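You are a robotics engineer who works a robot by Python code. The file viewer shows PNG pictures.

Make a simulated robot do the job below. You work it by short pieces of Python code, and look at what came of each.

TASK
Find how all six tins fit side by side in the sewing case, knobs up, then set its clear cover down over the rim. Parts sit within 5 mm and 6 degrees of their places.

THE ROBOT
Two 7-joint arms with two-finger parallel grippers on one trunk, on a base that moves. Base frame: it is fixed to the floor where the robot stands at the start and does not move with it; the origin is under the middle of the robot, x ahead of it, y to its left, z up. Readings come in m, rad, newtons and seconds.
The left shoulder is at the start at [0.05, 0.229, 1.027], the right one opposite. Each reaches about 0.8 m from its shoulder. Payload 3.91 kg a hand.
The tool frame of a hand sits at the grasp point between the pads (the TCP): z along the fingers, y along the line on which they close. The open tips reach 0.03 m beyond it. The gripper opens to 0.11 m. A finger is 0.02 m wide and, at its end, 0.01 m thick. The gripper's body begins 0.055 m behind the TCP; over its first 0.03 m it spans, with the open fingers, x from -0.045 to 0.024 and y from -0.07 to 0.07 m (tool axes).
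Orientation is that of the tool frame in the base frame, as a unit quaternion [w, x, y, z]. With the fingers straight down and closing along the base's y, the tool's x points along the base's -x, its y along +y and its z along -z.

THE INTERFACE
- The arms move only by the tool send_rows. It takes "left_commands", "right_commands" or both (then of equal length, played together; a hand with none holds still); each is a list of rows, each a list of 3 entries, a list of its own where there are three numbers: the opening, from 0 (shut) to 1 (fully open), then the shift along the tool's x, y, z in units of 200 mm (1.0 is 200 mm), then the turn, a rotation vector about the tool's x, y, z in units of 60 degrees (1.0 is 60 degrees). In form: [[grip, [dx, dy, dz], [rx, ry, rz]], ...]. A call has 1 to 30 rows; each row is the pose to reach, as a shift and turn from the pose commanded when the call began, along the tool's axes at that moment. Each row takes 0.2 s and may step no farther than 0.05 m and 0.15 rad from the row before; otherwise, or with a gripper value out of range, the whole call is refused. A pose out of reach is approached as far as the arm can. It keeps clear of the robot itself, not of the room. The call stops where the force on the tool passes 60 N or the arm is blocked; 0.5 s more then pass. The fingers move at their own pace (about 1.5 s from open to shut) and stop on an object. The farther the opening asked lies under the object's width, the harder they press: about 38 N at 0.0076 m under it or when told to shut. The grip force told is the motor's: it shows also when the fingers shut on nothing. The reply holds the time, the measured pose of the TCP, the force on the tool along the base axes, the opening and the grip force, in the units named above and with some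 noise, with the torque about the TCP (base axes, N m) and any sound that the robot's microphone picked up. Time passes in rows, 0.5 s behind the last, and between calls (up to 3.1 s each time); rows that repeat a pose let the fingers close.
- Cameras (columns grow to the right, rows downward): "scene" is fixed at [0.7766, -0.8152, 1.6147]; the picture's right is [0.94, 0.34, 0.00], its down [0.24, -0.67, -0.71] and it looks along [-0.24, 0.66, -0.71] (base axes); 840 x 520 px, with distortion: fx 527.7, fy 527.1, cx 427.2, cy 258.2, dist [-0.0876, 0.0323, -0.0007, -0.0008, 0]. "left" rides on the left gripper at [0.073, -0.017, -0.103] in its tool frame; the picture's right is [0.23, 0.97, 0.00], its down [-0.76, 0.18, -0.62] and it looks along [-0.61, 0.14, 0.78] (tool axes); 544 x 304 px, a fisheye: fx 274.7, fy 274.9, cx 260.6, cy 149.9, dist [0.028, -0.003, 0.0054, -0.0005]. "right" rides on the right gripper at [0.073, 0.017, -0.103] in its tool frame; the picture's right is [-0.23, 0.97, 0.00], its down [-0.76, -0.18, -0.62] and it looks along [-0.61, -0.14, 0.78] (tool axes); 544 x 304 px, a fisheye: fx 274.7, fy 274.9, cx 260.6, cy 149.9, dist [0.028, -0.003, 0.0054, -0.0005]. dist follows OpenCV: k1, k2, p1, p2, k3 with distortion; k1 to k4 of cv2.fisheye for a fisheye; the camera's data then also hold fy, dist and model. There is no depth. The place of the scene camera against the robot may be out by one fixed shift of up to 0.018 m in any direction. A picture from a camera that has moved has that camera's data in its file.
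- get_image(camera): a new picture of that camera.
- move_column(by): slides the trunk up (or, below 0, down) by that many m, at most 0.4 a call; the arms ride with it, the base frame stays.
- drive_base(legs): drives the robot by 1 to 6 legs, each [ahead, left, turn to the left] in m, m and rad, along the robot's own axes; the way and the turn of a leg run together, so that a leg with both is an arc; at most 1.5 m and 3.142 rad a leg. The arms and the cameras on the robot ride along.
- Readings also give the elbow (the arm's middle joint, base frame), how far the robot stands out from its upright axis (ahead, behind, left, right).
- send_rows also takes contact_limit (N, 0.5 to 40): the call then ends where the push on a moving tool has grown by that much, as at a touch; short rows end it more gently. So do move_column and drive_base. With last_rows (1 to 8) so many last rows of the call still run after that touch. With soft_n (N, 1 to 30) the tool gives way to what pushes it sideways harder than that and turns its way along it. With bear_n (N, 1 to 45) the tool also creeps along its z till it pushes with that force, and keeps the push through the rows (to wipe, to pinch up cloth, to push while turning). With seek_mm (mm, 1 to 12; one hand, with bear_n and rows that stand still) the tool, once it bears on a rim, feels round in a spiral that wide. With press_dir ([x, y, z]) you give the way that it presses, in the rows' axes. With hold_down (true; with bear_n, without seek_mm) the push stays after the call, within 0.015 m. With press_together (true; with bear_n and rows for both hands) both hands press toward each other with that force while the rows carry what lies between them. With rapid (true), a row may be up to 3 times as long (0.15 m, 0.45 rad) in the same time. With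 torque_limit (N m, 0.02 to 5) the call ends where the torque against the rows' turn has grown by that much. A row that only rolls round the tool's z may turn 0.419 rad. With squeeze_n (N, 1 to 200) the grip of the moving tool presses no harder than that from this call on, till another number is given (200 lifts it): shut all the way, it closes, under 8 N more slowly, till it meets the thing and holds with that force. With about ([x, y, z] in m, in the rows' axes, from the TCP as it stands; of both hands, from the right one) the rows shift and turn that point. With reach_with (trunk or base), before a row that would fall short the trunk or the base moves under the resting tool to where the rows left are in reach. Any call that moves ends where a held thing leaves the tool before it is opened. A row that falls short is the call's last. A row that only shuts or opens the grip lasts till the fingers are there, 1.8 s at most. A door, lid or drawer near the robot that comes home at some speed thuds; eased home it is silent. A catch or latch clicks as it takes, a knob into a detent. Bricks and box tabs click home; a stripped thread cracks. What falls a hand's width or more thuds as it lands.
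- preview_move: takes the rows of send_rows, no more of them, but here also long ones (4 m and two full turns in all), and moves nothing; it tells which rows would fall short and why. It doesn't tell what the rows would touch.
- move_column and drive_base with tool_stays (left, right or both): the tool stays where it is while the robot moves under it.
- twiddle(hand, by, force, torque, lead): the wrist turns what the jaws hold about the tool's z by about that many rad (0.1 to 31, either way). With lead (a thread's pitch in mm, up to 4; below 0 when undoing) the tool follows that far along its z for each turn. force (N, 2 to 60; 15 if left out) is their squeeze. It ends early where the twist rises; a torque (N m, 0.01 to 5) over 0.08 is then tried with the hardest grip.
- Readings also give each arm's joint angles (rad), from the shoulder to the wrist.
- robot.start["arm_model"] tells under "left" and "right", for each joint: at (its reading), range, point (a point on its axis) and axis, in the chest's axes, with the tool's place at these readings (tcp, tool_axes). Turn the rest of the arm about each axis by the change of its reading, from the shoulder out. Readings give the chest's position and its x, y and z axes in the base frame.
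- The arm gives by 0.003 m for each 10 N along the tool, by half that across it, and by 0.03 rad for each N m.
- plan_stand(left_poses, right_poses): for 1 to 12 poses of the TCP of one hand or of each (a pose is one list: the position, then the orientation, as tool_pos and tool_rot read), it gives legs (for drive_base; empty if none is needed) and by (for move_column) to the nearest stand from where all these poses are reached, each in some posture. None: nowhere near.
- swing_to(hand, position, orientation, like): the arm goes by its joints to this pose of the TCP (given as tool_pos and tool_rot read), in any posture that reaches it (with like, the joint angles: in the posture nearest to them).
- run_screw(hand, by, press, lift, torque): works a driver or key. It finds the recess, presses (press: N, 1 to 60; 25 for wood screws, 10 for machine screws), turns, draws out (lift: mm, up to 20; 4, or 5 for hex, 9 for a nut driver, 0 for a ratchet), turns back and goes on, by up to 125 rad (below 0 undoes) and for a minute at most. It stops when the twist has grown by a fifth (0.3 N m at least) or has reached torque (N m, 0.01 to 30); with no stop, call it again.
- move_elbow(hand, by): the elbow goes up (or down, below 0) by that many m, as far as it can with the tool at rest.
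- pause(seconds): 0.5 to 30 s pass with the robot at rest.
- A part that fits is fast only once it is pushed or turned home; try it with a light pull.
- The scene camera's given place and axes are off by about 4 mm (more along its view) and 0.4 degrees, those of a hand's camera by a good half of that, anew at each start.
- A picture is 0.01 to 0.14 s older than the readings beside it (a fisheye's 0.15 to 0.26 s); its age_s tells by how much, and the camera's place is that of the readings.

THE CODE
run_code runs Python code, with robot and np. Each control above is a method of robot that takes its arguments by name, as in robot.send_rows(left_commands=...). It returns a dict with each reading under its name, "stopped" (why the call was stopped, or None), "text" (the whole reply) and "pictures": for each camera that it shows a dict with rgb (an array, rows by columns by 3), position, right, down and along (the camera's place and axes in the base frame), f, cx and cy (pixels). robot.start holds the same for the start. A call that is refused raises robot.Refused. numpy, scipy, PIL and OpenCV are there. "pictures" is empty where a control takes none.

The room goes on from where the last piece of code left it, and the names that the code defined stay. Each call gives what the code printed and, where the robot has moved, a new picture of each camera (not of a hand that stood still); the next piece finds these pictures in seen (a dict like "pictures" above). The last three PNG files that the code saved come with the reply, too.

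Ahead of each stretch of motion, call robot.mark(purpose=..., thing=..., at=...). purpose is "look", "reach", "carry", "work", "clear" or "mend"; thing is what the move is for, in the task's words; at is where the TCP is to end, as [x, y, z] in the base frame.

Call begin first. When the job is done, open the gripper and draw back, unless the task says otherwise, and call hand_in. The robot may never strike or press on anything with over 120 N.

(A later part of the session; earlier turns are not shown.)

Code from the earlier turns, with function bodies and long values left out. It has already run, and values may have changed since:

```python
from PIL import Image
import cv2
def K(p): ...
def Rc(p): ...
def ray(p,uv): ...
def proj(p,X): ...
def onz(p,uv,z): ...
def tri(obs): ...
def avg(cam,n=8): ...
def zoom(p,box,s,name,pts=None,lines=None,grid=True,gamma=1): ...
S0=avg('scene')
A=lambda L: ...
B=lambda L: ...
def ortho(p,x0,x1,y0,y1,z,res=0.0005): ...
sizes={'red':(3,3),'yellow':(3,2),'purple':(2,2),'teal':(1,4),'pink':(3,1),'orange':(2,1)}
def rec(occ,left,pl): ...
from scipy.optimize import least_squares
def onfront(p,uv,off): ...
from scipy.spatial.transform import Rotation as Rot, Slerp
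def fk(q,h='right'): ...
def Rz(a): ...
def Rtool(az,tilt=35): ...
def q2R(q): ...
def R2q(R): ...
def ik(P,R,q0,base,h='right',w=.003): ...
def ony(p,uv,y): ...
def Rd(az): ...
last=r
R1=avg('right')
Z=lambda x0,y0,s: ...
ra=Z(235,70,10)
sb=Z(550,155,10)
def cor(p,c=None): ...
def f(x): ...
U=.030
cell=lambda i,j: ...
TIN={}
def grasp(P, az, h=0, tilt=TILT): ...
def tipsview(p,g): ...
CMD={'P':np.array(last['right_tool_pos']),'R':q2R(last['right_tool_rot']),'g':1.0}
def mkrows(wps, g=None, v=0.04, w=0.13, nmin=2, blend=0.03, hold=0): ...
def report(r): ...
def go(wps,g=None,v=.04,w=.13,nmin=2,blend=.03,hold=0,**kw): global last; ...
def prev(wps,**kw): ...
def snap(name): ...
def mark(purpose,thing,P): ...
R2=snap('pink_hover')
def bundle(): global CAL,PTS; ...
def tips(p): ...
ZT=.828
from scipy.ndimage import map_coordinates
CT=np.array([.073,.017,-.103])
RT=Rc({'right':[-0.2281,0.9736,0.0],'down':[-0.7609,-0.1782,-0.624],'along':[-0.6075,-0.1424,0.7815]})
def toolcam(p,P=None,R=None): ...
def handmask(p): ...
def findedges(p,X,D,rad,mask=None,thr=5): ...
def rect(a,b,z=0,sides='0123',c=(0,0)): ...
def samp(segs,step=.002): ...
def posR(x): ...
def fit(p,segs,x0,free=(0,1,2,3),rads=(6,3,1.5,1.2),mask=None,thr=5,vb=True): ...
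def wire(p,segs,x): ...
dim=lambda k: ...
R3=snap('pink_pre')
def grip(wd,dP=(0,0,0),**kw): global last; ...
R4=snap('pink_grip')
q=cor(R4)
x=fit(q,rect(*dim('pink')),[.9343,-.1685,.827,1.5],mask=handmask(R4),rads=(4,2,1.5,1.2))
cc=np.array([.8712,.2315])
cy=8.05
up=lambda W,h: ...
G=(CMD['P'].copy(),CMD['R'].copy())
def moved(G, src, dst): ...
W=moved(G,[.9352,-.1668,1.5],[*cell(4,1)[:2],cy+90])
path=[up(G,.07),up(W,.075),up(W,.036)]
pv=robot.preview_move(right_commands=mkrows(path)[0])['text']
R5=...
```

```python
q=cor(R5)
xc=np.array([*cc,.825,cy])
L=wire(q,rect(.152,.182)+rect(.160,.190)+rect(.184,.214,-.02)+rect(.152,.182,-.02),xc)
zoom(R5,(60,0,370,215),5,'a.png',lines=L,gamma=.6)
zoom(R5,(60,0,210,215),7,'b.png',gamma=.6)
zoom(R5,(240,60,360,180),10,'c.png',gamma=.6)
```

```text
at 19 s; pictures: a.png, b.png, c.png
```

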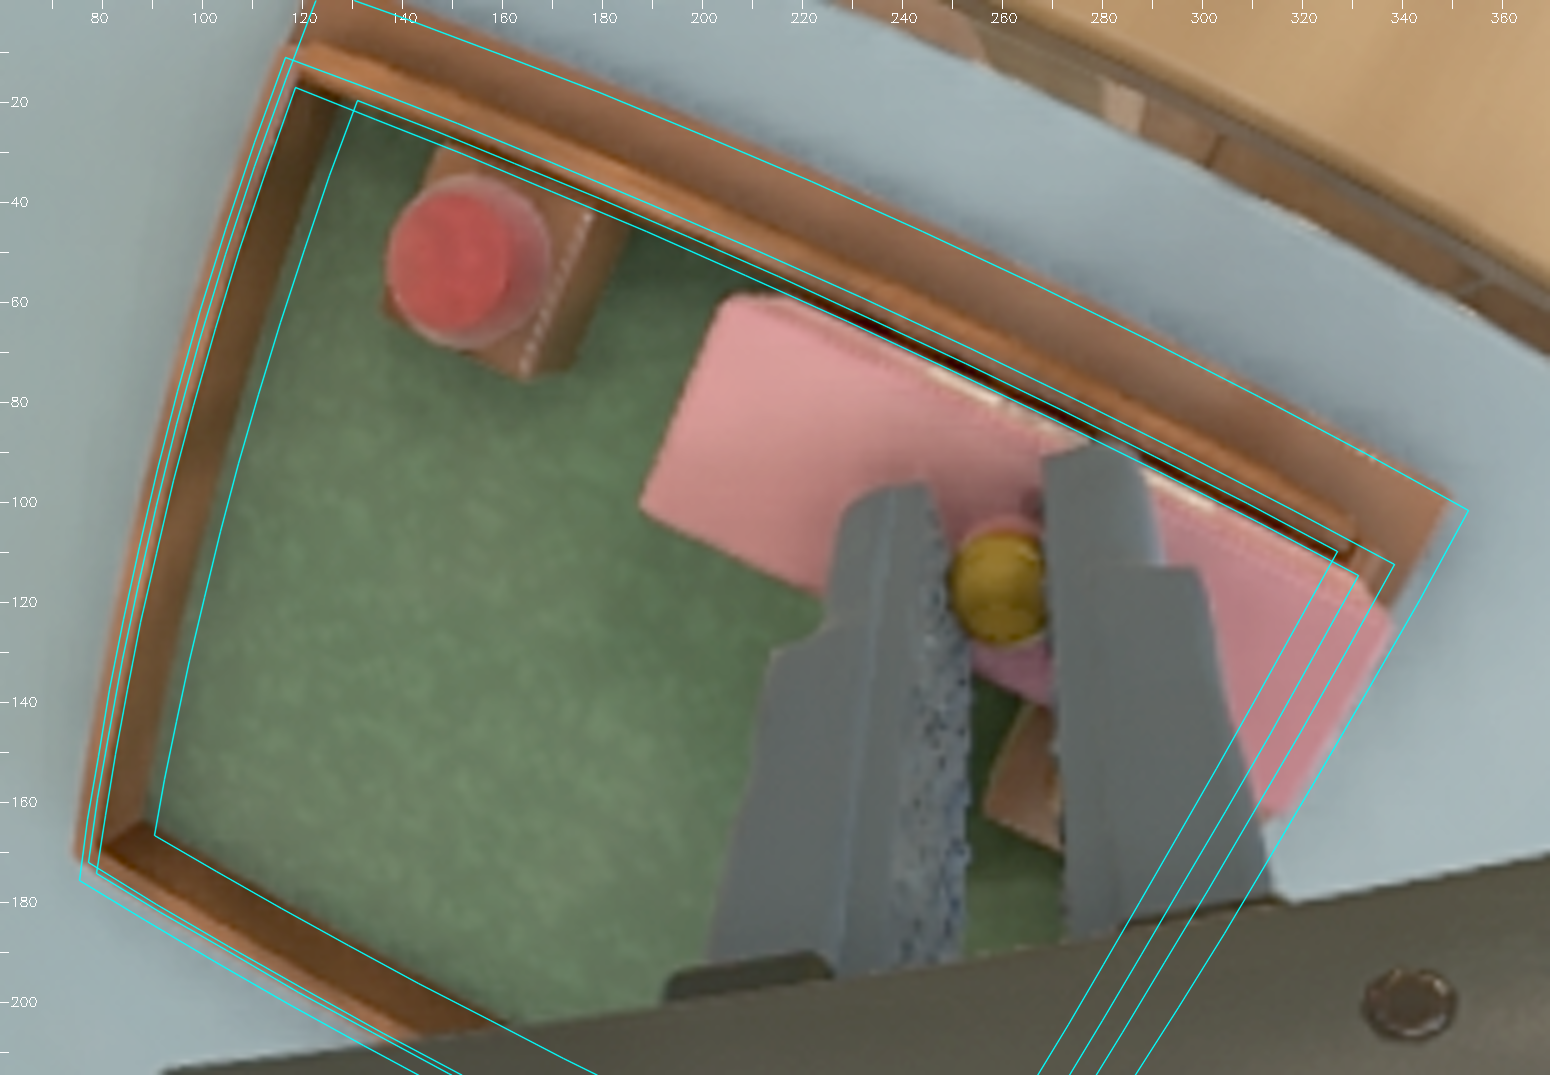

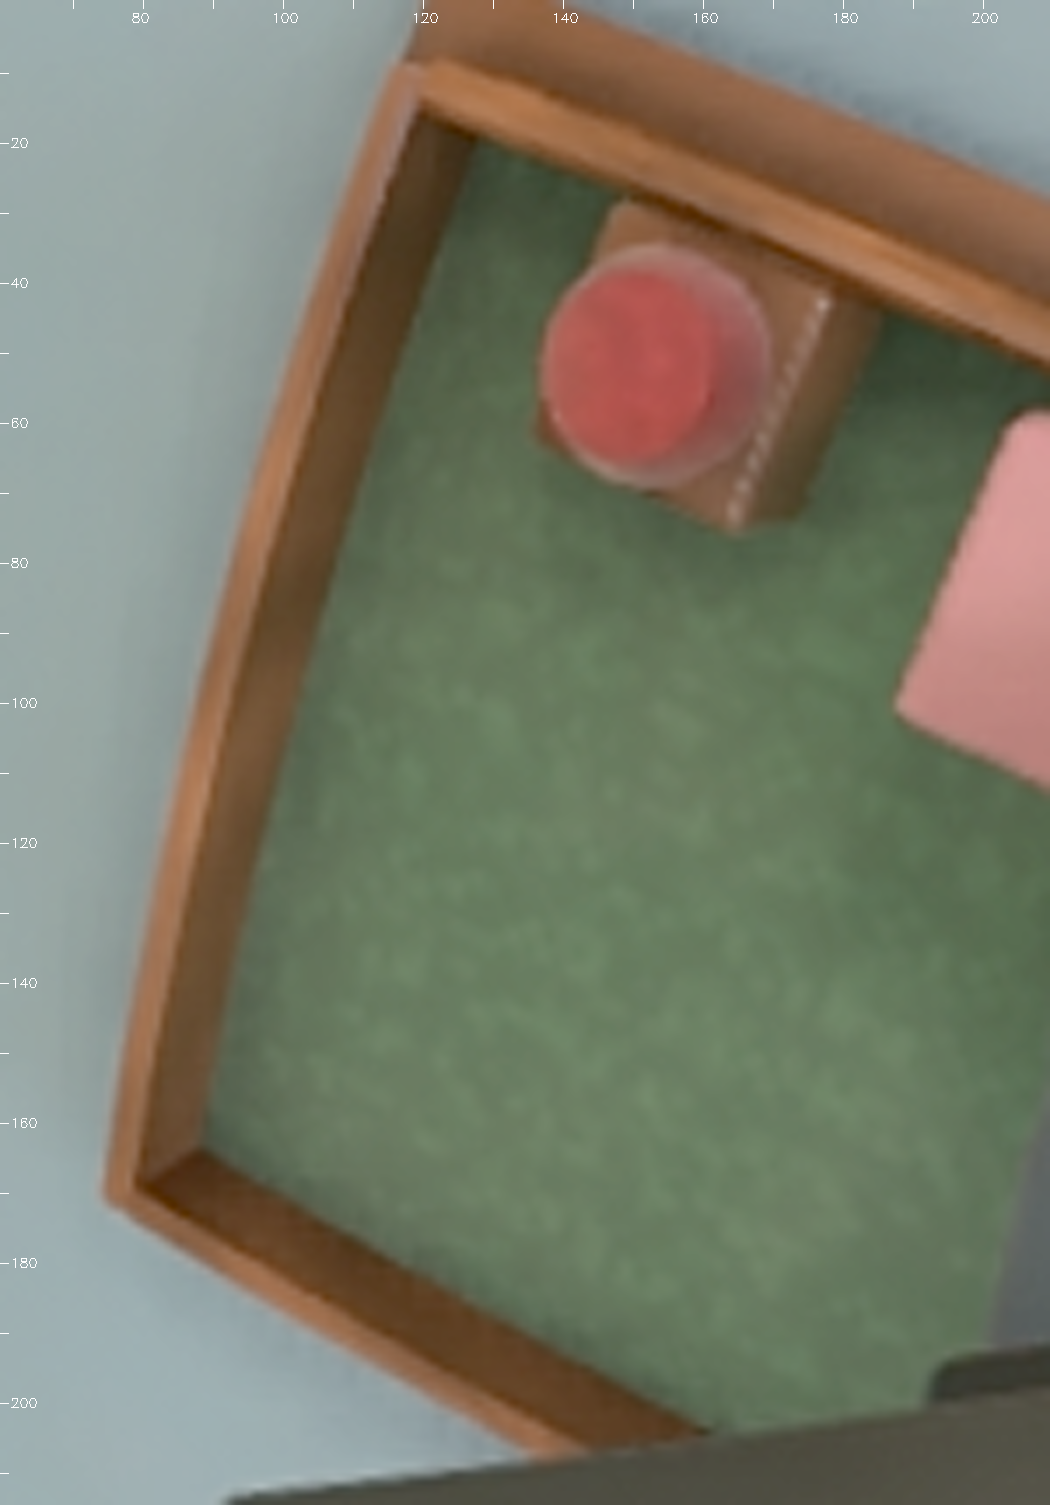

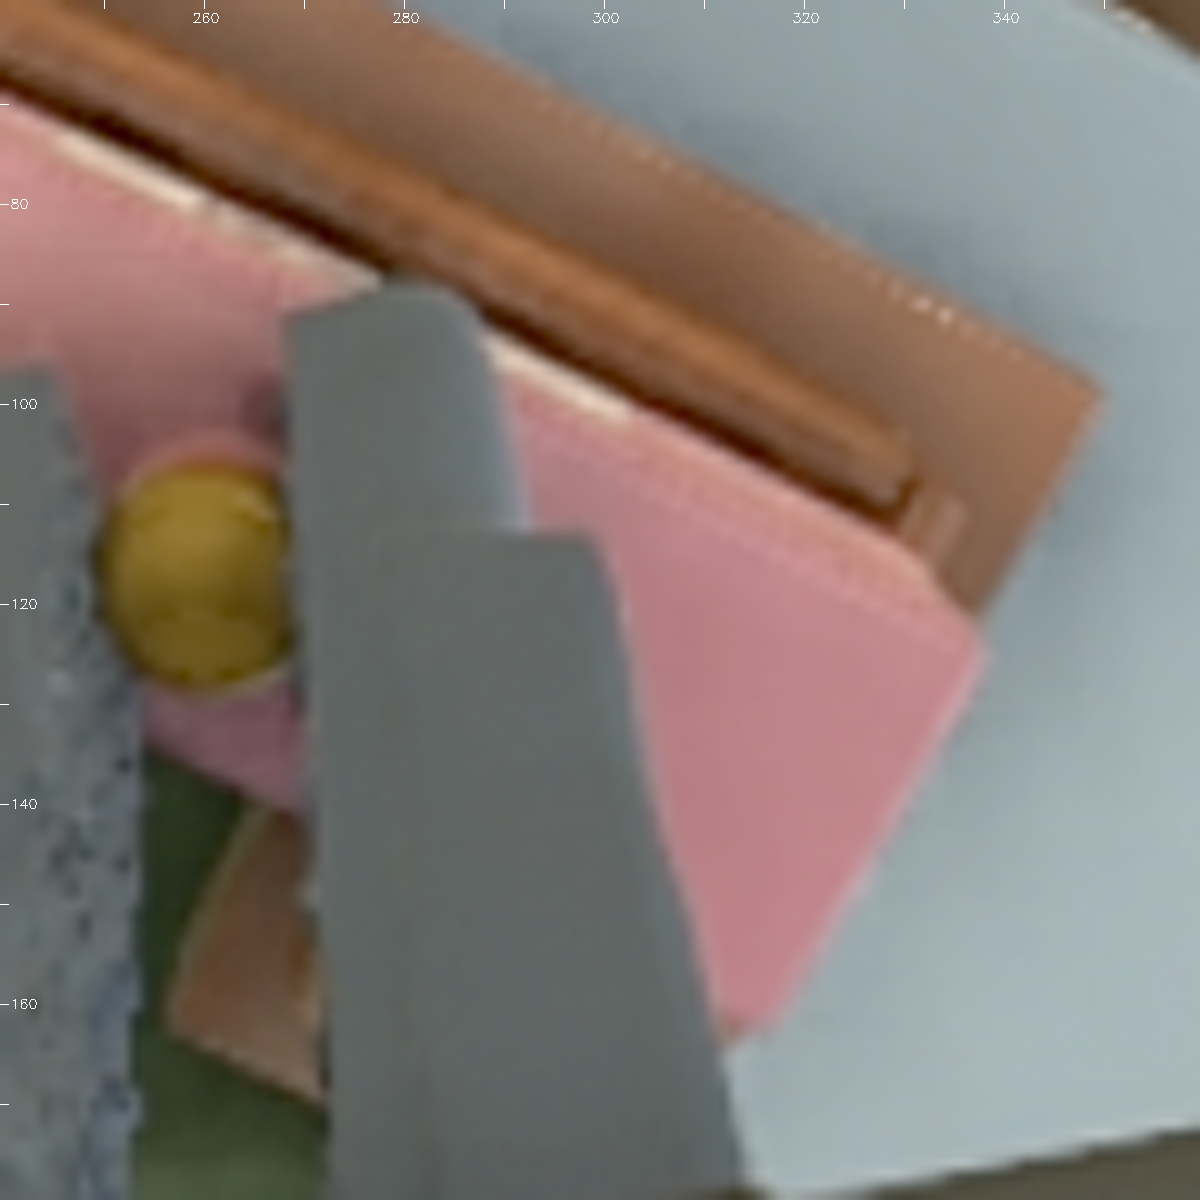

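```python
zb=Z(60,0,7);zc_=Z(240,60,10)
for z in (.822,.825,.828):
    P=onz(q,[zb(421,106),zb(132,1183),zc_(897,508)],z);print(z,P.round(4).tolist(),np.linalg.norm(P[0]-P[1]),np.linalg.norm(P[0]-P[2]),np.degrees(np.arctan2(*(P[0]-P[1])[1::-1])),np.degrees(np.arctan2(*(P[0]-P[2])[1::-1])),(P[1]+P[2])/2)
def polymask(q,x,k,m=None,grow=.002,h=.025):
    a,b=dim(k) if isinstance(k,str) else k;x=np.r_[x,np.zeros(6-len(x))]
    X=np.array([[i*(a/2+grow),j*(b/2+grow),z] for i in(-1,1) for j in(-1,0,1) for z in(0,-h)])@posR(x).T+x[:3]
    m=np.zeros((304,544),np.uint8) if m is None else m.copy()
    cv2.fillConvexPoly(m,cv2.convexHull(proj(q,X).round().astype(np.int32)),1);return m
def silh(q,x,a,b,h=.025):
    x=np.r_[x,np.zeros(6-len(x))];c=posR(x).T@(q['position']-x[:3]);vis=[c[0]>a/2,c[1]>b/2,c[0]<-a/2,c[1]<-b/2]
    return [rect(a,b,-h if vis[i] else 0,str(i))[0] for i in range(4)]
x0=[.939,.194,.863,98]
sg=silh(q,x0,*dim('pink'));xp=fit(q,sg,x0,mask=handmask(R5))
def pfit(views,model,y0,prior,rads=(2.5,1.5,1.2),step=.003):
    y=np.array(y0,float);prior=np.array(prior,float)
    for rad in rads:
        data=[]
        for vi,(p,m) in enumerate(views):
            sg=model(y,vi);u=[np.linspace(.04,.96,max(3,int(np.linalg.norm(b-a)/step))) for a,b in sg]
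            X=np.concatenate([a+w[:,None]*(b-a) for (a,b),w in zip(sg,u)]);D=np.concatenate([[b-a]*len(w) for (a,b),w in zip(sg,u)]);I=np.concatenate([[k]*len(w) for k,w in enumerate(u)])
            data.append((u,I,*findedges(p,X,D,rad,m,4)))
        def res(y): return [((proj(views[vi][0],np.concatenate([a+w[:,None]*(b-a) for (a,b),w in zip(model(y,vi),u)])[ok])-e[ok])*nr[ok]).sum(1) for vi,(u,I,e,nr,ok) in enumerate(data)]
        def f(y):
            r=np.concatenate(res(y));return np.r_[np.sign(r)*np.sqrt(np.log1p((r/.4)**2))*.5,(y-y0)/prior]
        y=least_squares(f,y,x_scale=prior).x
    for rr,(u,I,e,nr,ok) in zip(res(y),data): print([(k,int((I[ok]==k).sum()),round(float(np.median(rr[I[ok]==k])),2)) for k in range(len(u)) if (I[ok]==k).any()],np.median(abs(rr)).round(2))
    return y
def cmodel(y,vi):
    a,b,w,h,mg,hp=y[4:10]
    if vi==0: sg=rect(a,b,0,'012')+rect(a+2*w,b+2*w,0,'12')+rect(a,b,-h,'12')+rect(a+2*mg,b+2*mg,-hp,'03');off=0
    else: sg=rect(a,b,0,'0123')+rect(a+2*w,b+2*w,0,'01')+rect(a,b,-h,'01');off=y[10:13]
    return [(Rz(y[3])@s+y[:3]+off,Rz(y[3])@e+y[:3]+off) for s,e in sg]
y0=np.array([.873,.2345,.825,8.3,.152,.182,.004,.02,.016,.02,-.002,-.002,0])
vw=[(q,polymask(q,xp,'pink',handmask(R5))),(cor(R1),None)]
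y=pfit(vw,cmodel,y0,[.005,.005,.005,1,.003,.003,.002,.005,.003,.005,.0015,.0015,.0015]);print(y)
zoom(R5,(60,0,370,215),5,'a.png',lines=[proj(q,np.linspace(a,b,12)) for a,b in cmodel(y,0)]+wire(q,sg,xp),gamma=.6)
zoom(R1,(235,70,375,190),8,'b.png',lines=[proj(cor(R1),np.linspace(a,b,12)) for a,b in cmodel(y,1)],gamma=.6)
```

```text
0.822 [[0.9353, 0.3342, 0.822], [0.7861, 0.3149, 0.822], [0.9607, 0.1544, 0.822]] 0.15044665009928107 0.1815676392232875 7.376252619249894 98.05188433277178 [0.8734 0.2347 0.822 ]
0.825 [[0.9358, 0.3323, 0.825], [0.7889, 0.3132, 0.825], [0.9609, 0.1552, 0.825]] 0.14819316003904534 0.17884799827428569 7.37625261924991 98.05188433277176 [0.8749 0.2342 0.825 ]
0.828 [[0.9364, 0.3303, 0.828], [0.7916, 0.3116, 0.828], [0.961, 0.1559, 0.828]] 0.14593966997880947 0.17612835732528379 7.376252619249867 98.05188433277178 [0.8763 0.2338 0.828 ]
fit [ 0.9399  0.1965  0.8641 98.231   0.      0.    ] n 56 res [(13, 0.06), (8, -0.69), (8, 0.08), (27, -0.05)] mad 0.07
[(0, 49, 0.06), (1, 51, 0.07), (2, 18, -0.07), (3, 55, -0.03), (4, 17, 0.08), (5, 51, 0.07), (6, 21, 0.06), (7, 63, -0.02), (8, 4, -0.19)] 0.07
[(0, 7, -1.01), (1, 51, 0.07), (2, 61, -0.17), (3, 51, 0.07), (4, 64, -0.0), (5, 3, 0.96), (6, 45, -0.76), (7, 50, -0.04)] 0.17
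[ 0.8711  0.2362  0.8183  7.6975  0.1548  0.1833  0.0055  0.0164  0.0158  0.0133 -0.0006 -0.002   0.0025]
at 19 s; pictures: a.png, b.png
```

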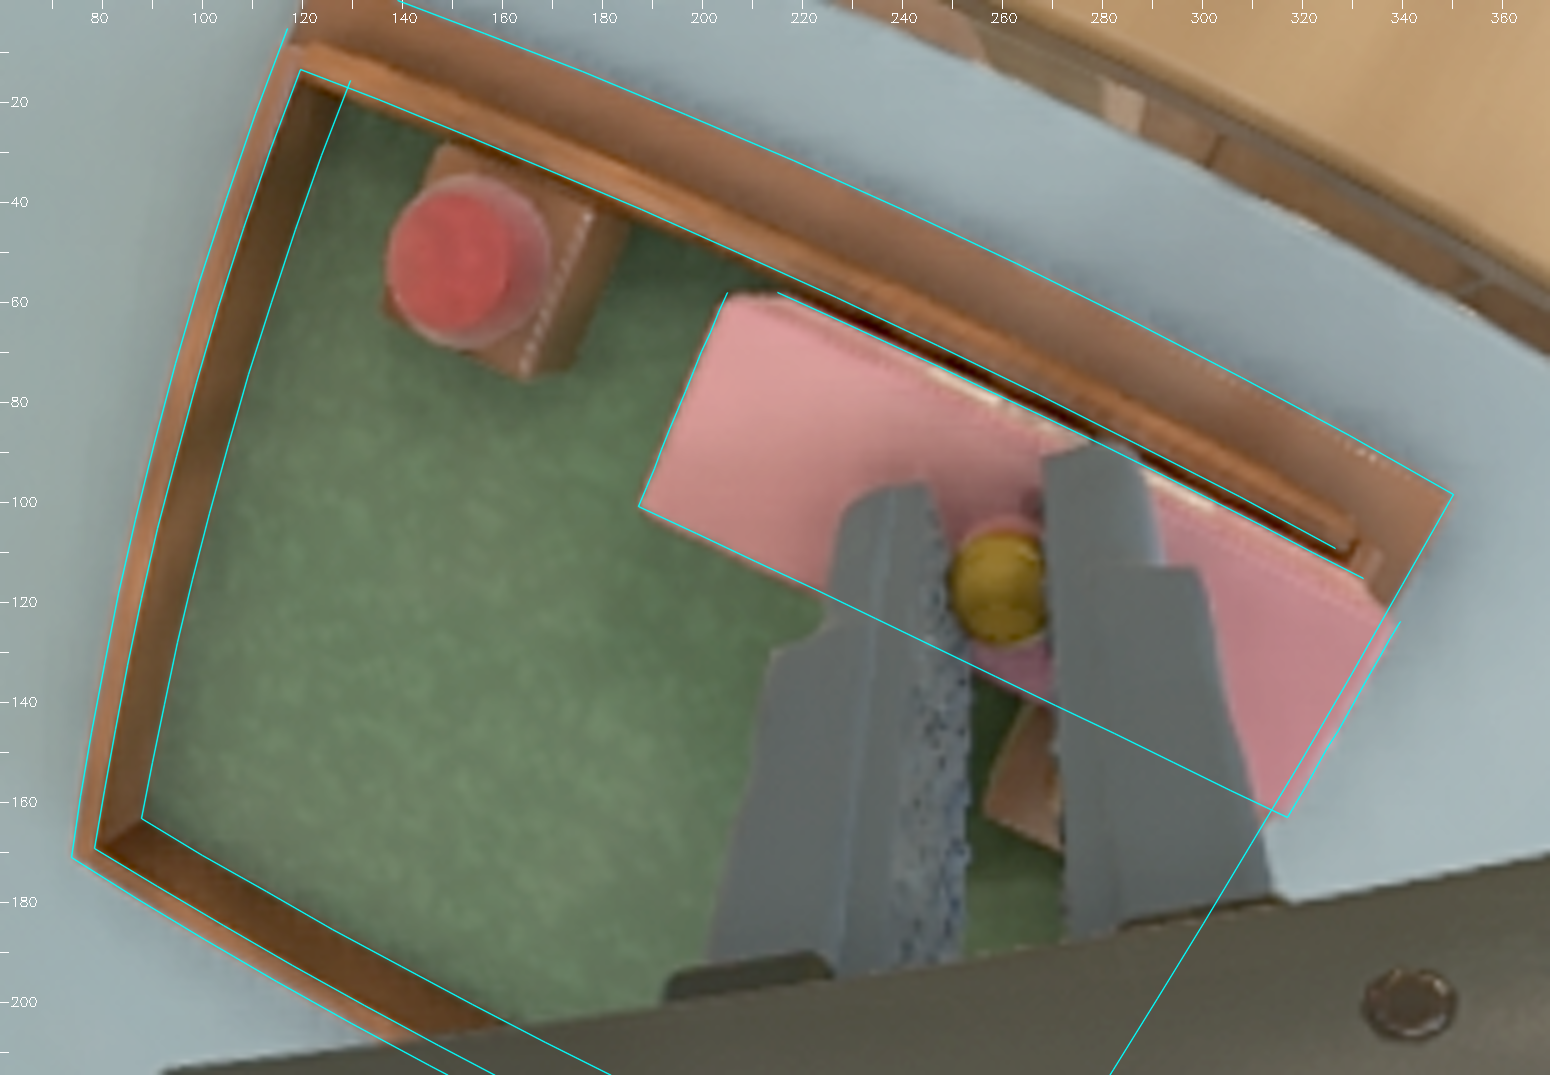

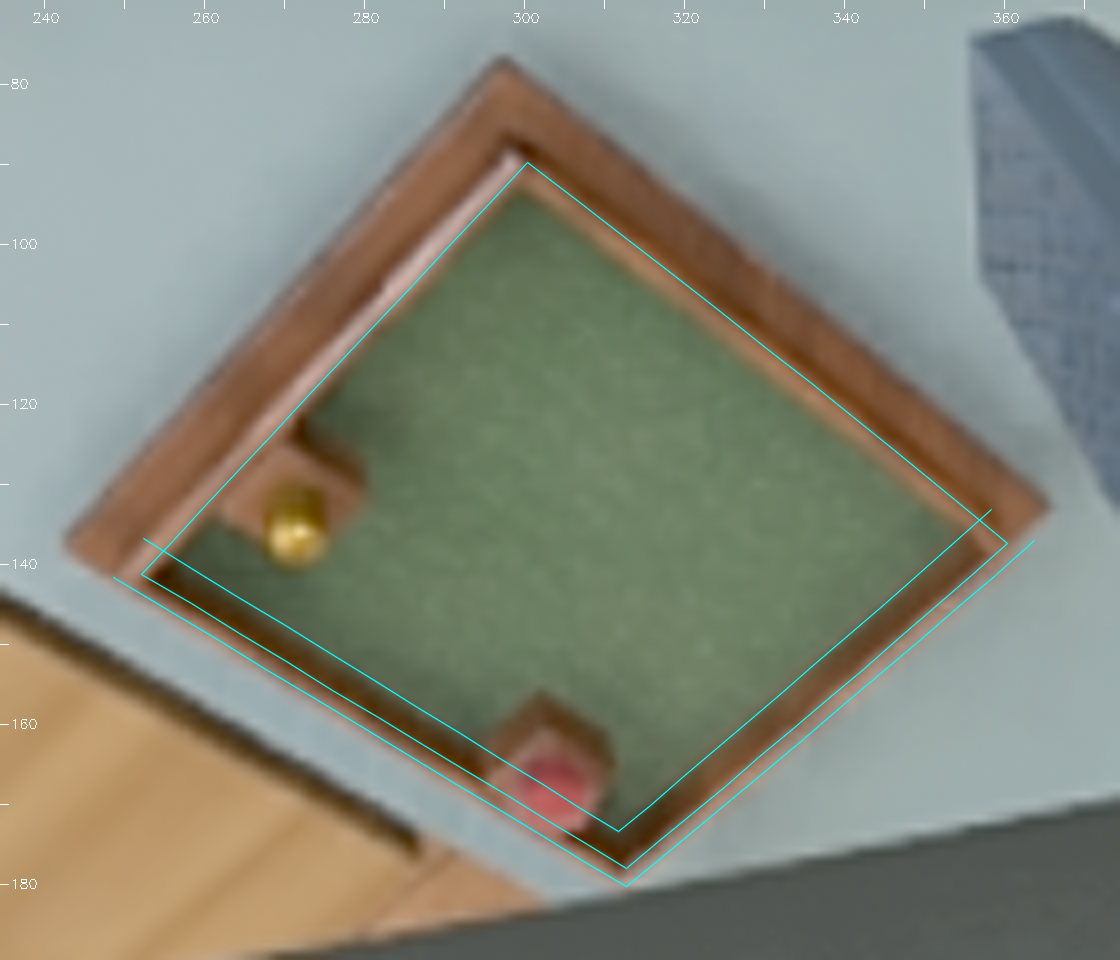

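```python
for z in (.822,.825):
    for p_,uv in [(R1,[ra(650,232),ra(180,730),ra(777,1092),ra(1238,690)]),(S0,[sb(305,655),sb(977,750),sb(925,277),sb(315,195)])]:
        P=onz(cor(p_),uv,z);e=np.roll(P,-1,0)-P;print(z,P.mean(0),np.linalg.norm(e,axis=1),(np.degrees(np.arctan2(e[:,1],e[:,0]))+45)%90-45)
def cmodel(y,vi):
    a,b,w,h,mg,hp=y[6:12]
    sg=rect(a,b,0,'012')+rect(a+2*w,b+2*w,0,'12')+rect(a,b,-h,'12')+rect(a+2*mg,b+2*mg,-hp,'03')
    return [(posR(y)@s+y[:3],posR(y)@e+y[:3]) for s,e in sg]
y0=np.array([.873,.235,.8215,7.8,0,0,.152,.182,.005,.017,.016,.017])
y=pfit(vw[:1],cmodel,y0,[.005,.005,.005,1,.3,.3,.0001,.0001,.002,.005,.003,.002]);print(y)
for ab in [(.0875,.0275),(.088,.028),(.087,.027)]:
    xp=fit(q,silh(q,xp,*ab),xp,mask=handmask(R5),rads=(2,1.5,1.2));print(posR(y).T@(xp[:3]-y[:3]),Rz(-y[3])@(xp[:3]-y[:3]))
loc=lambda uv,z:(onz(q,uv,z)-y[:3])@Rz(y[3])
print(loc([zc_(897,508)],y[2]),loc([zb(795,518)],y[2]-y[9]))
for dz in (0,.003): print(loc([zb(733,535),zb(533,435),zb(612,198),zb(833,292),zc_(165,1025)],y[2]+dz))
zoom(R5,(60,0,370,215),5,'a.png',lines=[proj(q,np.linspace(a,b,12)) for a,b in cmodel(y,0)]+wire(q,rect(.152,.182,0,'3'),y[:6]),gamma=.6)
```

```text
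0.822 [0.8738 0.2349 0.822 ] [0.1511 0.1808 0.1518 0.1784] [7.6303 7.6618 8.5274 7.896 ]
0.822 [0.8719 0.2369 0.822 ] [0.1512 0.1795 0.1515 0.1799] [7.9264 7.3315 7.7876 7.4444]
0.825 [0.8727 0.2329 0.825 ] [0.1501 0.1797 0.1509 0.1773] [7.6303 7.6618 8.5274 7.896 ]
0.825 [0.8716 0.2328 0.825 ] [0.1506 0.1788 0.151  0.1792] [7.9264 7.3315 7.7876 7.4444]
[(0, 46, -0.04), (1, 50, 0.08), (2, 17, -0.04), (3, 54, -0.04), (4, 17, 0.07), (5, 50, -0.04), (6, 21, -0.03), (7, 64, -0.06), (8, 4, 0.1)] 0.08
[0.873  0.2348 0.8217 7.7212 0.0288 0.0299 0.152  0.182  0.0054 0.0162 0.0156 0.0178]
fit [ 0.9402  0.1966  0.8649 98.1427  0.      0.    ] n 45 res [(12, -0.01), (7, -0.05), (26, 0.0)] mad 0.07
[ 0.0615 -0.0469  0.0432] [ 0.0615 -0.0469  0.0431]
fit [ 0.9399  0.1965  0.8641 98.2317  0.      0.    ] n 56 res [(13, 0.06), (8, -0.67), (8, 0.08), (27, -0.06)] mad 0.07
[ 0.0612 -0.0469  0.0424] [ 0.0612 -0.0469  0.0423]
fit [ 0.9406  0.1967  0.8657 98.1329  0.      0.    ] n 47 res [(12, 0.0), (8, 0.01), (27, -0.0)] mad 0.07
[ 0.0618 -0.0468  0.044 ] [ 0.0619 -0.0469  0.044 ]
[[ 0.0762 -0.0915  0.    ]] [[ 0.0456  0.0322 -0.0162]]
[[ 0.0445  0.0326  0.    ]
 [ 0.0452  0.0605  0.    ]
 [ 0.0735  0.0617  0.    ]
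 [ 0.0734  0.0324  0.    ]
 [ 0.0141 -0.061   0.    ]]
[[ 0.0452  0.0315  0.003 ]
 [ 0.046   0.059   0.003 ]
 [ 0.0738  0.0601  0.003 ]
 [ 0.0737  0.0312  0.003 ]
 [ 0.0153 -0.0607  0.003 ]]
at 19 s; pictures: a.png
```

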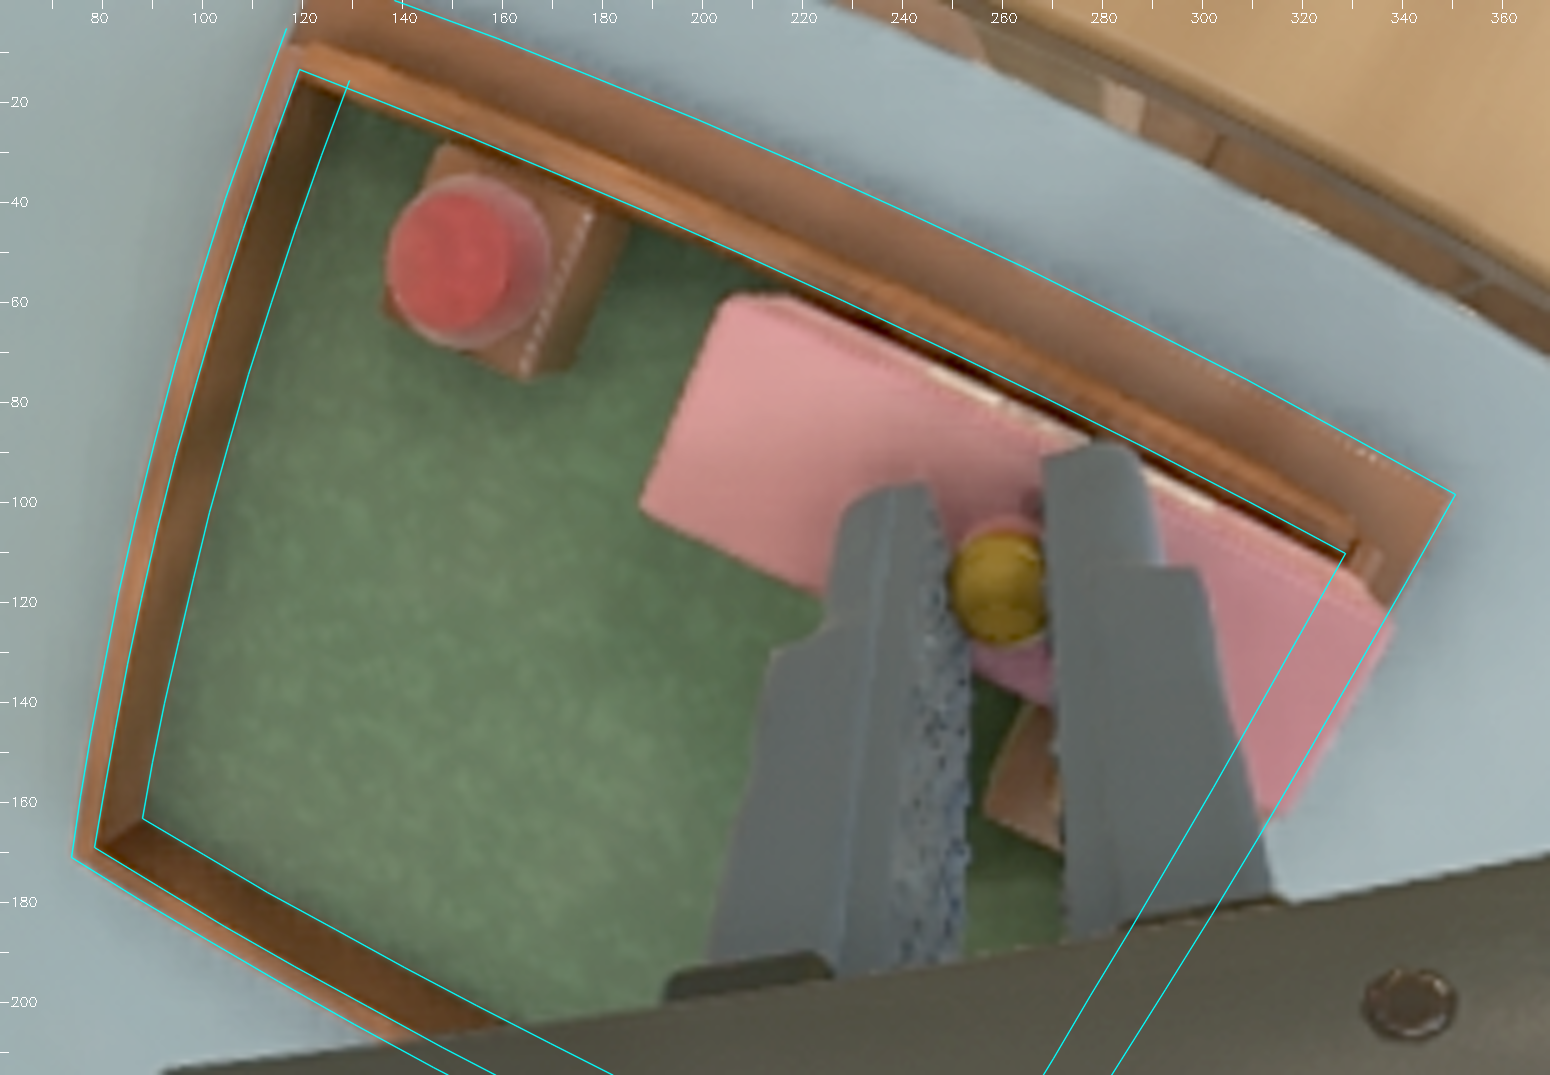

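```python
sols=[];rec({(4,4),(3,0)},list(sizes),[])
for s_ in sols:
    g=[['#']*6 for _ in range(5)]
    for k,(i,j,w,h) in s_.items():
        for a in range(w):
            for b in range(h): g[i+a][j+b]={'purple':'V'}.get(k,k[0].upper())
    print('\n'.join(''.join(r[::-1]) for r in g[::-1]),[k for k in s_ if s_[k][2:]!=sizes[k]],s_);print()
```

```text
P#TTTT
PVVOO#
PVVRRR
YYYRRR
YYYRRR ['orange', 'yellow'] {'red': (0, 0, 3, 3), 'teal': (4, 0, 1, 4), 'orange': (3, 1, 1, 2), 'yellow': (0, 3, 2, 3), 'purple': (2, 3, 2, 2), 'pink': (2, 5, 3, 1)}
at 19 s; pictures: none, as the robot has not moved
```

```python
YC=y.copy();cc=YC[:2].copy();cy=YC[3]
PLAN={'pink':((3,5),-50,0),'teal':((4,1.5),10,0),'orange':((3,1.5),-35,90),'red':((1,1),-35,90),'yellow':((.5,4),-40,90),'purple':((2.5,3.5),-40,90)}
H=(CMD['P'].copy(),CMD['R'].copy());src=[.9402,.1966,98.15]
Wm=up(moved(H,src,[*cell(3.2,3.7)[:2],cy+50]),.025)
Wp=moved(H,src,[*cell(3,5)[:2],cy])
mark('mend','pink tin',up(Wp,-.034)[0])
go([up(H,.022),Wm],blend=.012)
last=robot.drive_base(legs=[[0,0,0.38]],tool_stays='right');print(last['text']);report(last)
```

```text
t 20.5 stop None P [0.8938 0.2764 0.9251] err mm [1.  0.6 0.4] deg [-0.15  0.03  0.02] F [-0.4, 0.2, 0.2] T [-0.03, -0.01, 0.01] w 0.0118 21.8 q [1.646, -0.106, 1.843, 0.869, 1.267, 1.077, 0.202]
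["right joints allow a turn about the tool's z of: [2.793, -3.316]", 'stops so far: 1']
time: 24.0
left_tool_pos: [0.0843, 0.378, 1.2214]
left_tool_rot: [0.0, -0.643, 0.766, -0.001]
left_ft_force: [-0.5, 0.4, -0.6]
left_torque: [-0.02, 0.02, -0.01]
left_grip_width: 0.1102
left_grasp_force: 0.0
left_joint angles: [2.162, 0.653, -1.414, 1.651, 2.129, -2.011, 1.168]
left_elbow: [-0.1694, 0.3007, 1.2739]
right_tool_pos: [0.8948, 0.2707, 0.9256]
right_tool_rot: [-0.007, 0.984, 0.052, 0.173]
right_ft_force: [-0.7, -0.1, -0.8]
right_torque: [0.03, 0.03, 0.0]
right_grip_width: 0.0118
right_grasp_force: 21.9
right_joint angles: [1.765, 0.19, 1.866, 1.323, 1.356, 0.958, -0.18]
right_elbow: [0.5383, 0.2586, 1.179]
trunk travel left (down, up): [-0.346, 0.157]
robot x, y, heading: [0.1748, -0.0302, 1.394]
stands out: [0.474, 0.295, 0.467, 0.712]
chest position: [0.1768, -0.0283, 1.126]
chest axes: [[0.1734, 0.9849, -0.0001], [-0.9849, 0.1734, 0.0], [0.0, 0.0, 1.0]]
stops so far: 1
t 24.0 stop None P [0.8948 0.2707 0.9256] err mm [ 2.  -5.1  0.9] deg [-0.25  0.04 -0.11] F [-0.7, -0.1, -0.8] T [0.03, 0.03, 0.0] w 0.0118 21.9 q [1.765, 0.19, 1.866, 1.323, 1.356, 0.958, -0.18]
['stops so far: 1']
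at 24 s; pictures: scene, right, left
```

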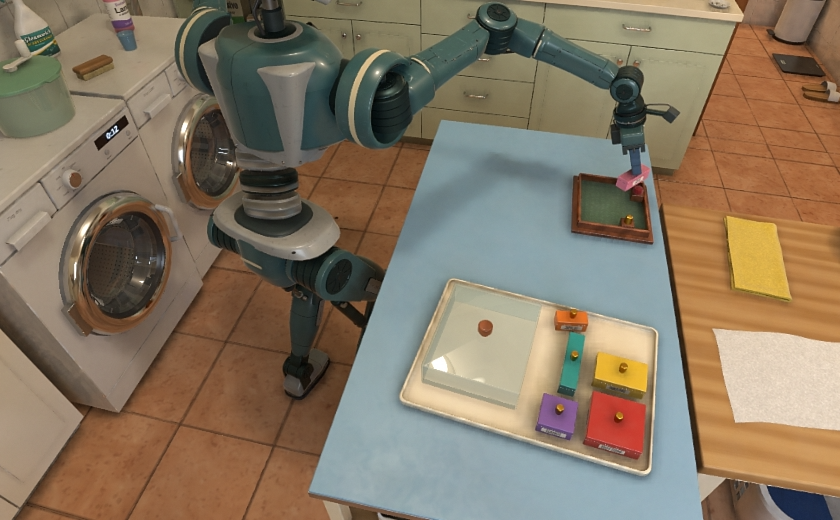

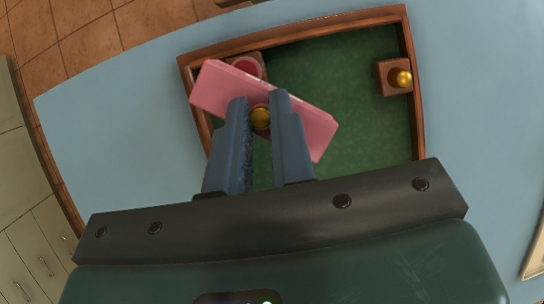

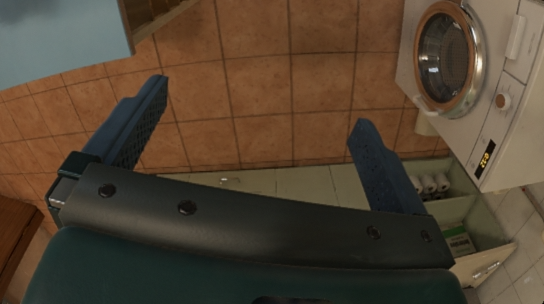

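```python
CMD['P']=np.array(last['right_tool_pos'])-[.001,.0003,.0003]
base=(np.array(last['chest position']),np.degrees(1.396))
R6=snap('pink_mid')
CD=dict(a=.152,b=.182,w=.0053,h=.0165,mg=.0156,hp=.0175)
def six(x): return np.r_[x,np.zeros(6-len(x))][:6].astype(float)
def case_boxes(x):
    a,b,w,h=[CD[k] for k in 'abwh'];B_=[]
    for s in(-1,1):
        B_+=[(x,(s*(a+w)/2,0,-h/2),(w/2,b/2+w,h/2)),(x,(0,s*(b+w)/2,-h/2),(a/2+w,w/2,h/2))]
    B_+=[(x,(.06,.045,-.007),(.014,.014,.01)),(x,(.03,-.075,-.007),(.014,.014,.01)),(x,(.06,.045,.008),(.012,.012,.008)),(x,(.03,-.075,.011),(.009,.009,.012))]
    return B_
def tin_boxes(k,x,g=0.0):
    a,b=dim(k);return [(x,(0,0,-.0125),(a/2+g,b/2+g,.0125+g)),(x,(0,0,.009),(.007,.007,.01))]
def visible(p,X,boxes):
    ok=np.ones(len(X),bool)
    for x,c,hs in boxes:
        x=six(x);R=posR(x);o=R.T@(p['position']-x[:3])-c;d=(X-p['position'])@R;hs=np.array(hs)-1e-4
        with np.errstate(divide='ignore'): t1=(-hs-o)/d;t2=(hs-o)/d
        lo=np.minimum(t1,t2).max(1);hi=np.maximum(t1,t2).min(1);ok&=~((lo<hi)&(lo<1))
    return ok
def case_segs(p,x):
    a,b,w,h,mg,hp=CD.values();c=posR(six(x)).T@(p['position']-x[:3])
    out=lambda A_,B_:[c[0]>A_/2,c[1]>B_/2,c[0]<-A_/2,c[1]<-B_/2]
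    sg=rect(a,b)+rect(a+2*w,b+2*w)+rect(a,b,-h)+rect(a+2*mg,b+2*mg,-hp)
    use=[True]*4+[not o for o in out(a+2*w,b+2*w)]+[True]*4+[not o for o in out(a+2*mg,b+2*mg)]
    return sg,use
def vfit(p,sg,use,x0,own,others,free=(0,1,2,3),rads=(3,2,1.5,1.2),mask=None,sep=2.6,sd=(.004,.004,.003,1.5,.5,.5),thr=6,vb=True):
    X,D,I=samp(sg);x=six(x0);x00=x.copy();free=list(free);sd=np.array(sd)[free]
    for rad in rads:
        R=posR(x);Xw=X@R.T+x[:3];vis=visible(p,Xw,own(x)+others);uv=proj(p,Xw)
        e,nr,ok=findedges(p,Xw,D@R.T,rad,mask,thr)
        dd=uv[:,None]-uv[None];dn=abs((dd*nr[:,None]).sum(2));near=((dn<sep)&(np.linalg.norm(dd,axis=2)<sep+1.5)&(I[:,None]!=I[None])&vis[None]).any(1)
        ok&=vis&~near&np.array(use)[I]
        def res(y):
            z=x.copy();z[free]=y;return ((proj(p,X[ok]@posR(z).T+z[:3])-e[ok])*nr[ok]).sum(1)
        fs=max(.35,rad/4)
        def f(y): r=res(y);return np.r_[np.sign(r)*np.sqrt(np.log1p((r/fs)**2))*.5,(y-x00[free])/sd]
        x[free]=least_squares(f,x[free],x_scale=sd).x
    rr=res(x[free])
    if vb: print('fit',x,[(k,int((I[ok]==k).sum()),round(float(np.median(rr[I[ok]==k])),2)) for k in range(len(sg)) if (I[ok]==k).any()],'mad',round(float(np.median(abs(rr))),2))
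    return x,proj(p,X[vis]@posR(x).T+x[:3]),float(np.sum(np.exp(-(rr/.4)**2)))
def fitcase(p,x0,others=[],mask=None,span=.002,**kw):
    best=None
    for dx in(-span,0,span):
        for dy in(-span,0,span):
            x=six(x0)+[dx,dy,0,0,0,0];r=vfit(p,*case_segs(p,x),x,case_boxes,others,mask=mask,vb=False,rads=(2.2,1.5),**kw)
            if best is None or r[2]>best[2]: best=r
    return vfit(p,*case_segs(p,best[0]),best[0],case_boxes,others,mask=mask,rads=(1.5,1.2),**kw)[:2]
dim=lambda k:(sizes[k][0]*U-.0025,sizes[k][1]*U-.0025)
def tocam(p,x): x=six(x);return Rc(p)@(x[:3]-p['position']),Rc(p)@posR(x)
def fromcam(p,tr):
    R=Rc(p).T@tr[1];yaw=np.degrees(np.arctan2(R[1,0]-R[0,1],R[0,0]+R[1,1]));v=np.degrees(Rot.from_matrix(R@Rz(-yaw)).as_rotvec())
    return np.r_[p['position']+Rc(p).T@tr[0],yaw,v[:2]]
def dots(p,box,s,name,uvs,gamma=.65):
    zoom(p,box,s,name,gamma=gamma);a=np.array(Image.open(name))
    for uv,c in zip(uvs,[(0,255,255),(0,0,255),(255,255,255),(255,0,255),(0,0,0),(0,255,0),(255,255,0),(255,0,0)]):
        for u,v in uv: cv2.circle(a,(int(round((u-box[0]+.5)*s-.5)),int(round((v-box[1]+.5)*s-.5))),1,c,-1)
    Image.fromarray(a).save(name)
HELD=tocam(cor(R5),[.9402,.1966,.8649,98.14])
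q=cor(R6);xh=fromcam(q,HELD);print(xh)
xc,uv=fitcase(q,YC[:4],tin_boxes('pink',xh,.002),handmask(R6))
dots(R6,(160,0,440,190),5,'a.png',[uv])
print((onz(q,[(381,97),(375,60),(260,51)],xc[2]+.003)-xc[:3])@Rz(xc[3]))
```

```text
cam in tool [ 0.0748  0.0172 -0.1033] in cmd [ 0.0759  0.0165 -0.1033]
[ 0.9049  0.2716  0.8916 57.6782  0.0601  0.105 ]
fit [0.8733 0.2345 0.8241 7.7977 0.     0.    ] [(0, 1, -0.56), (1, 7, 0.72), (3, 46, 0.08), (4, 84, 0.2), (5, 19, 0.34), (11, 44, -0.04), (12, 104, -0.18), (13, 32, -0.16), (15, 3, 0.08)] mad 0.2
[[ 0.0156 -0.0595  0.003 ]
 [ 0.0466 -0.0597  0.003 ]
 [ 0.0733  0.0297  0.003 ]]
at 24 s; pictures: a.png
```

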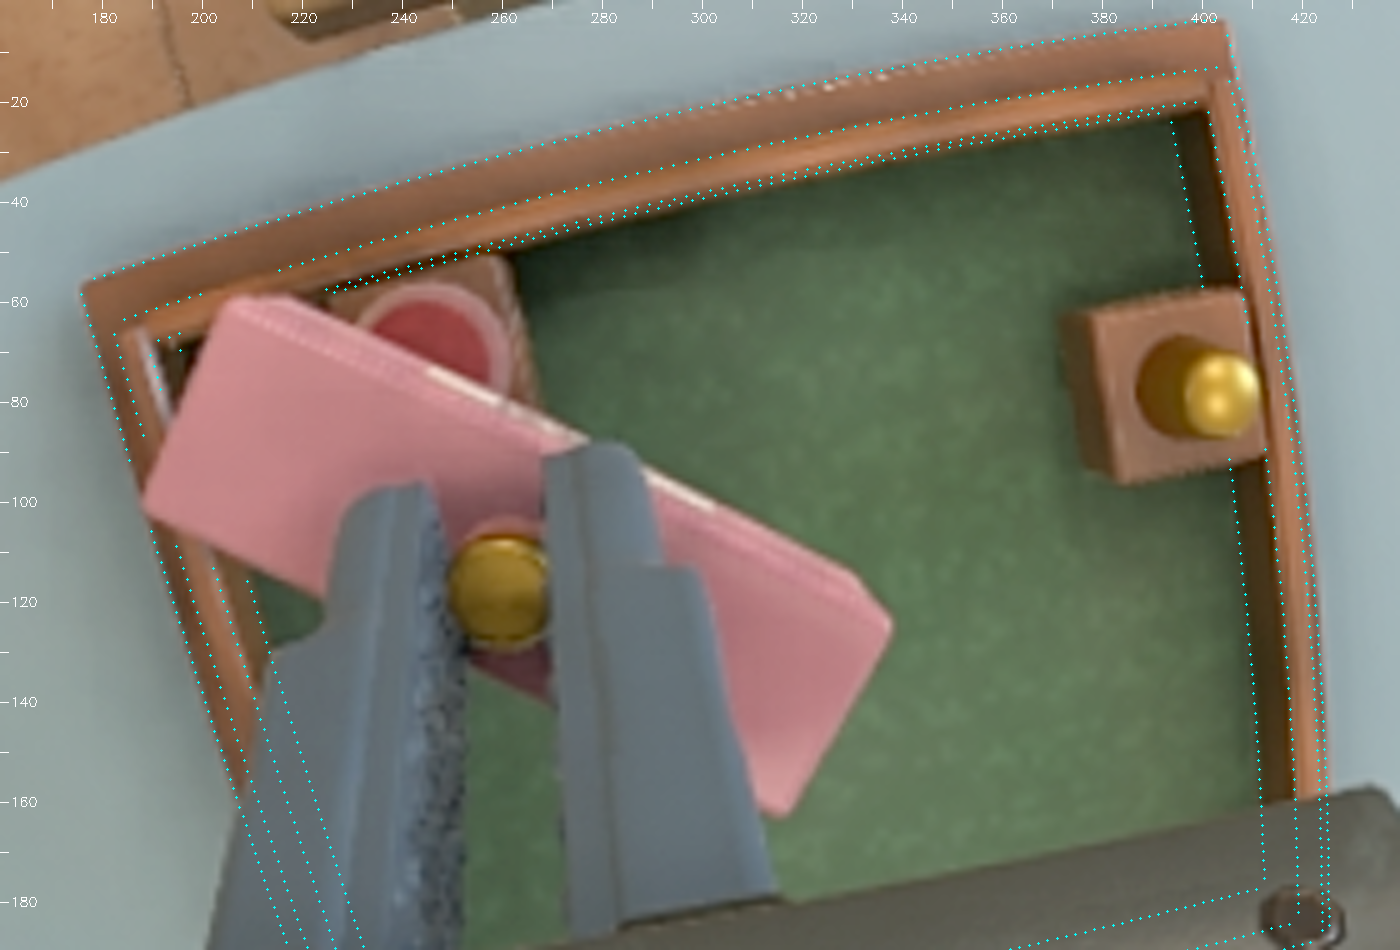

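```python
def target(xc,k,d=(0,0)):
    (i,j),_,rot=PLAN[k];return np.r_[xc[:2]+Rz(xc[3])[:2,:2]@np.array([(i-2)*U+d[0],(j-2.5)*U+d[1]]),xc[3]+rot]
cur=lambda:(CMD['P'].copy(),CMD['R'].copy())
W=moved(cur(),xh[[0,1,3]],target(xc,'pink'))
path=[up(W,-.012),up(W,.859-xh[2])]
pv=robot.preview_move(right_commands=mkrows(path+[up(W,.83-xh[2])])[0])['text'];print(pv)
if pv.startswith('every'):
    mark('carry','pink tin',up(W,.83-xh[2])[0]);go(path,blend=.008)
    R7=snap('pink_over2');q=cor(R7);xh=fromcam(q,HELD);print(xh)
    xc,uv=fitcase(q,xc[:4],tin_boxes('pink',xh,.0015),handmask(R7))
    dots(R7,(160,0,440,190),5,'a.png',[uv]);print(Rz(-xc[3])@(xh[:3]-xc[:3]),xh[3]-xc[3])
```

```text
every row is in reach
t 26.6 stop None P [0.8864 0.3215 0.8922] err mm [ 1.6  0.9 -0.5] deg [-0.31  0.27  0.04] F [0.4, -0.9, -1.6] T [0.0, -0.01, 0.02] w 0.0118 22.6 q [1.517, 0.276, 1.71, 0.787, 1.192, 1.302, 1.161]
["right joints allow a turn about the tool's z of: [1.745, -4.363]", 'stops so far: 1']
cam in tool [ 0.0743  0.0175 -0.1041] in cmd [ 0.0746  0.0149 -0.1036]
[ 0.8926  0.3144  0.8588  7.9261 -0.1326  0.1619]
fit [0.8733 0.2319 0.8249 7.8321 0.     0.    ] [(0, 6, -1.08), (1, 8, -0.06), (2, 68, 0.2), (4, 16, 0.29), (5, 2, 0.88), (6, 68, -0.18), (8, 3, 1.05), (9, 12, 0.07), (10, 74, -0.05), (12, 39, -0.08), (13, 1, -0.81)] mad 0.08
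[0.0303 0.0791 0.0339] 0.09404513642909951
at 27 s; pictures: scene, right, a.png
```

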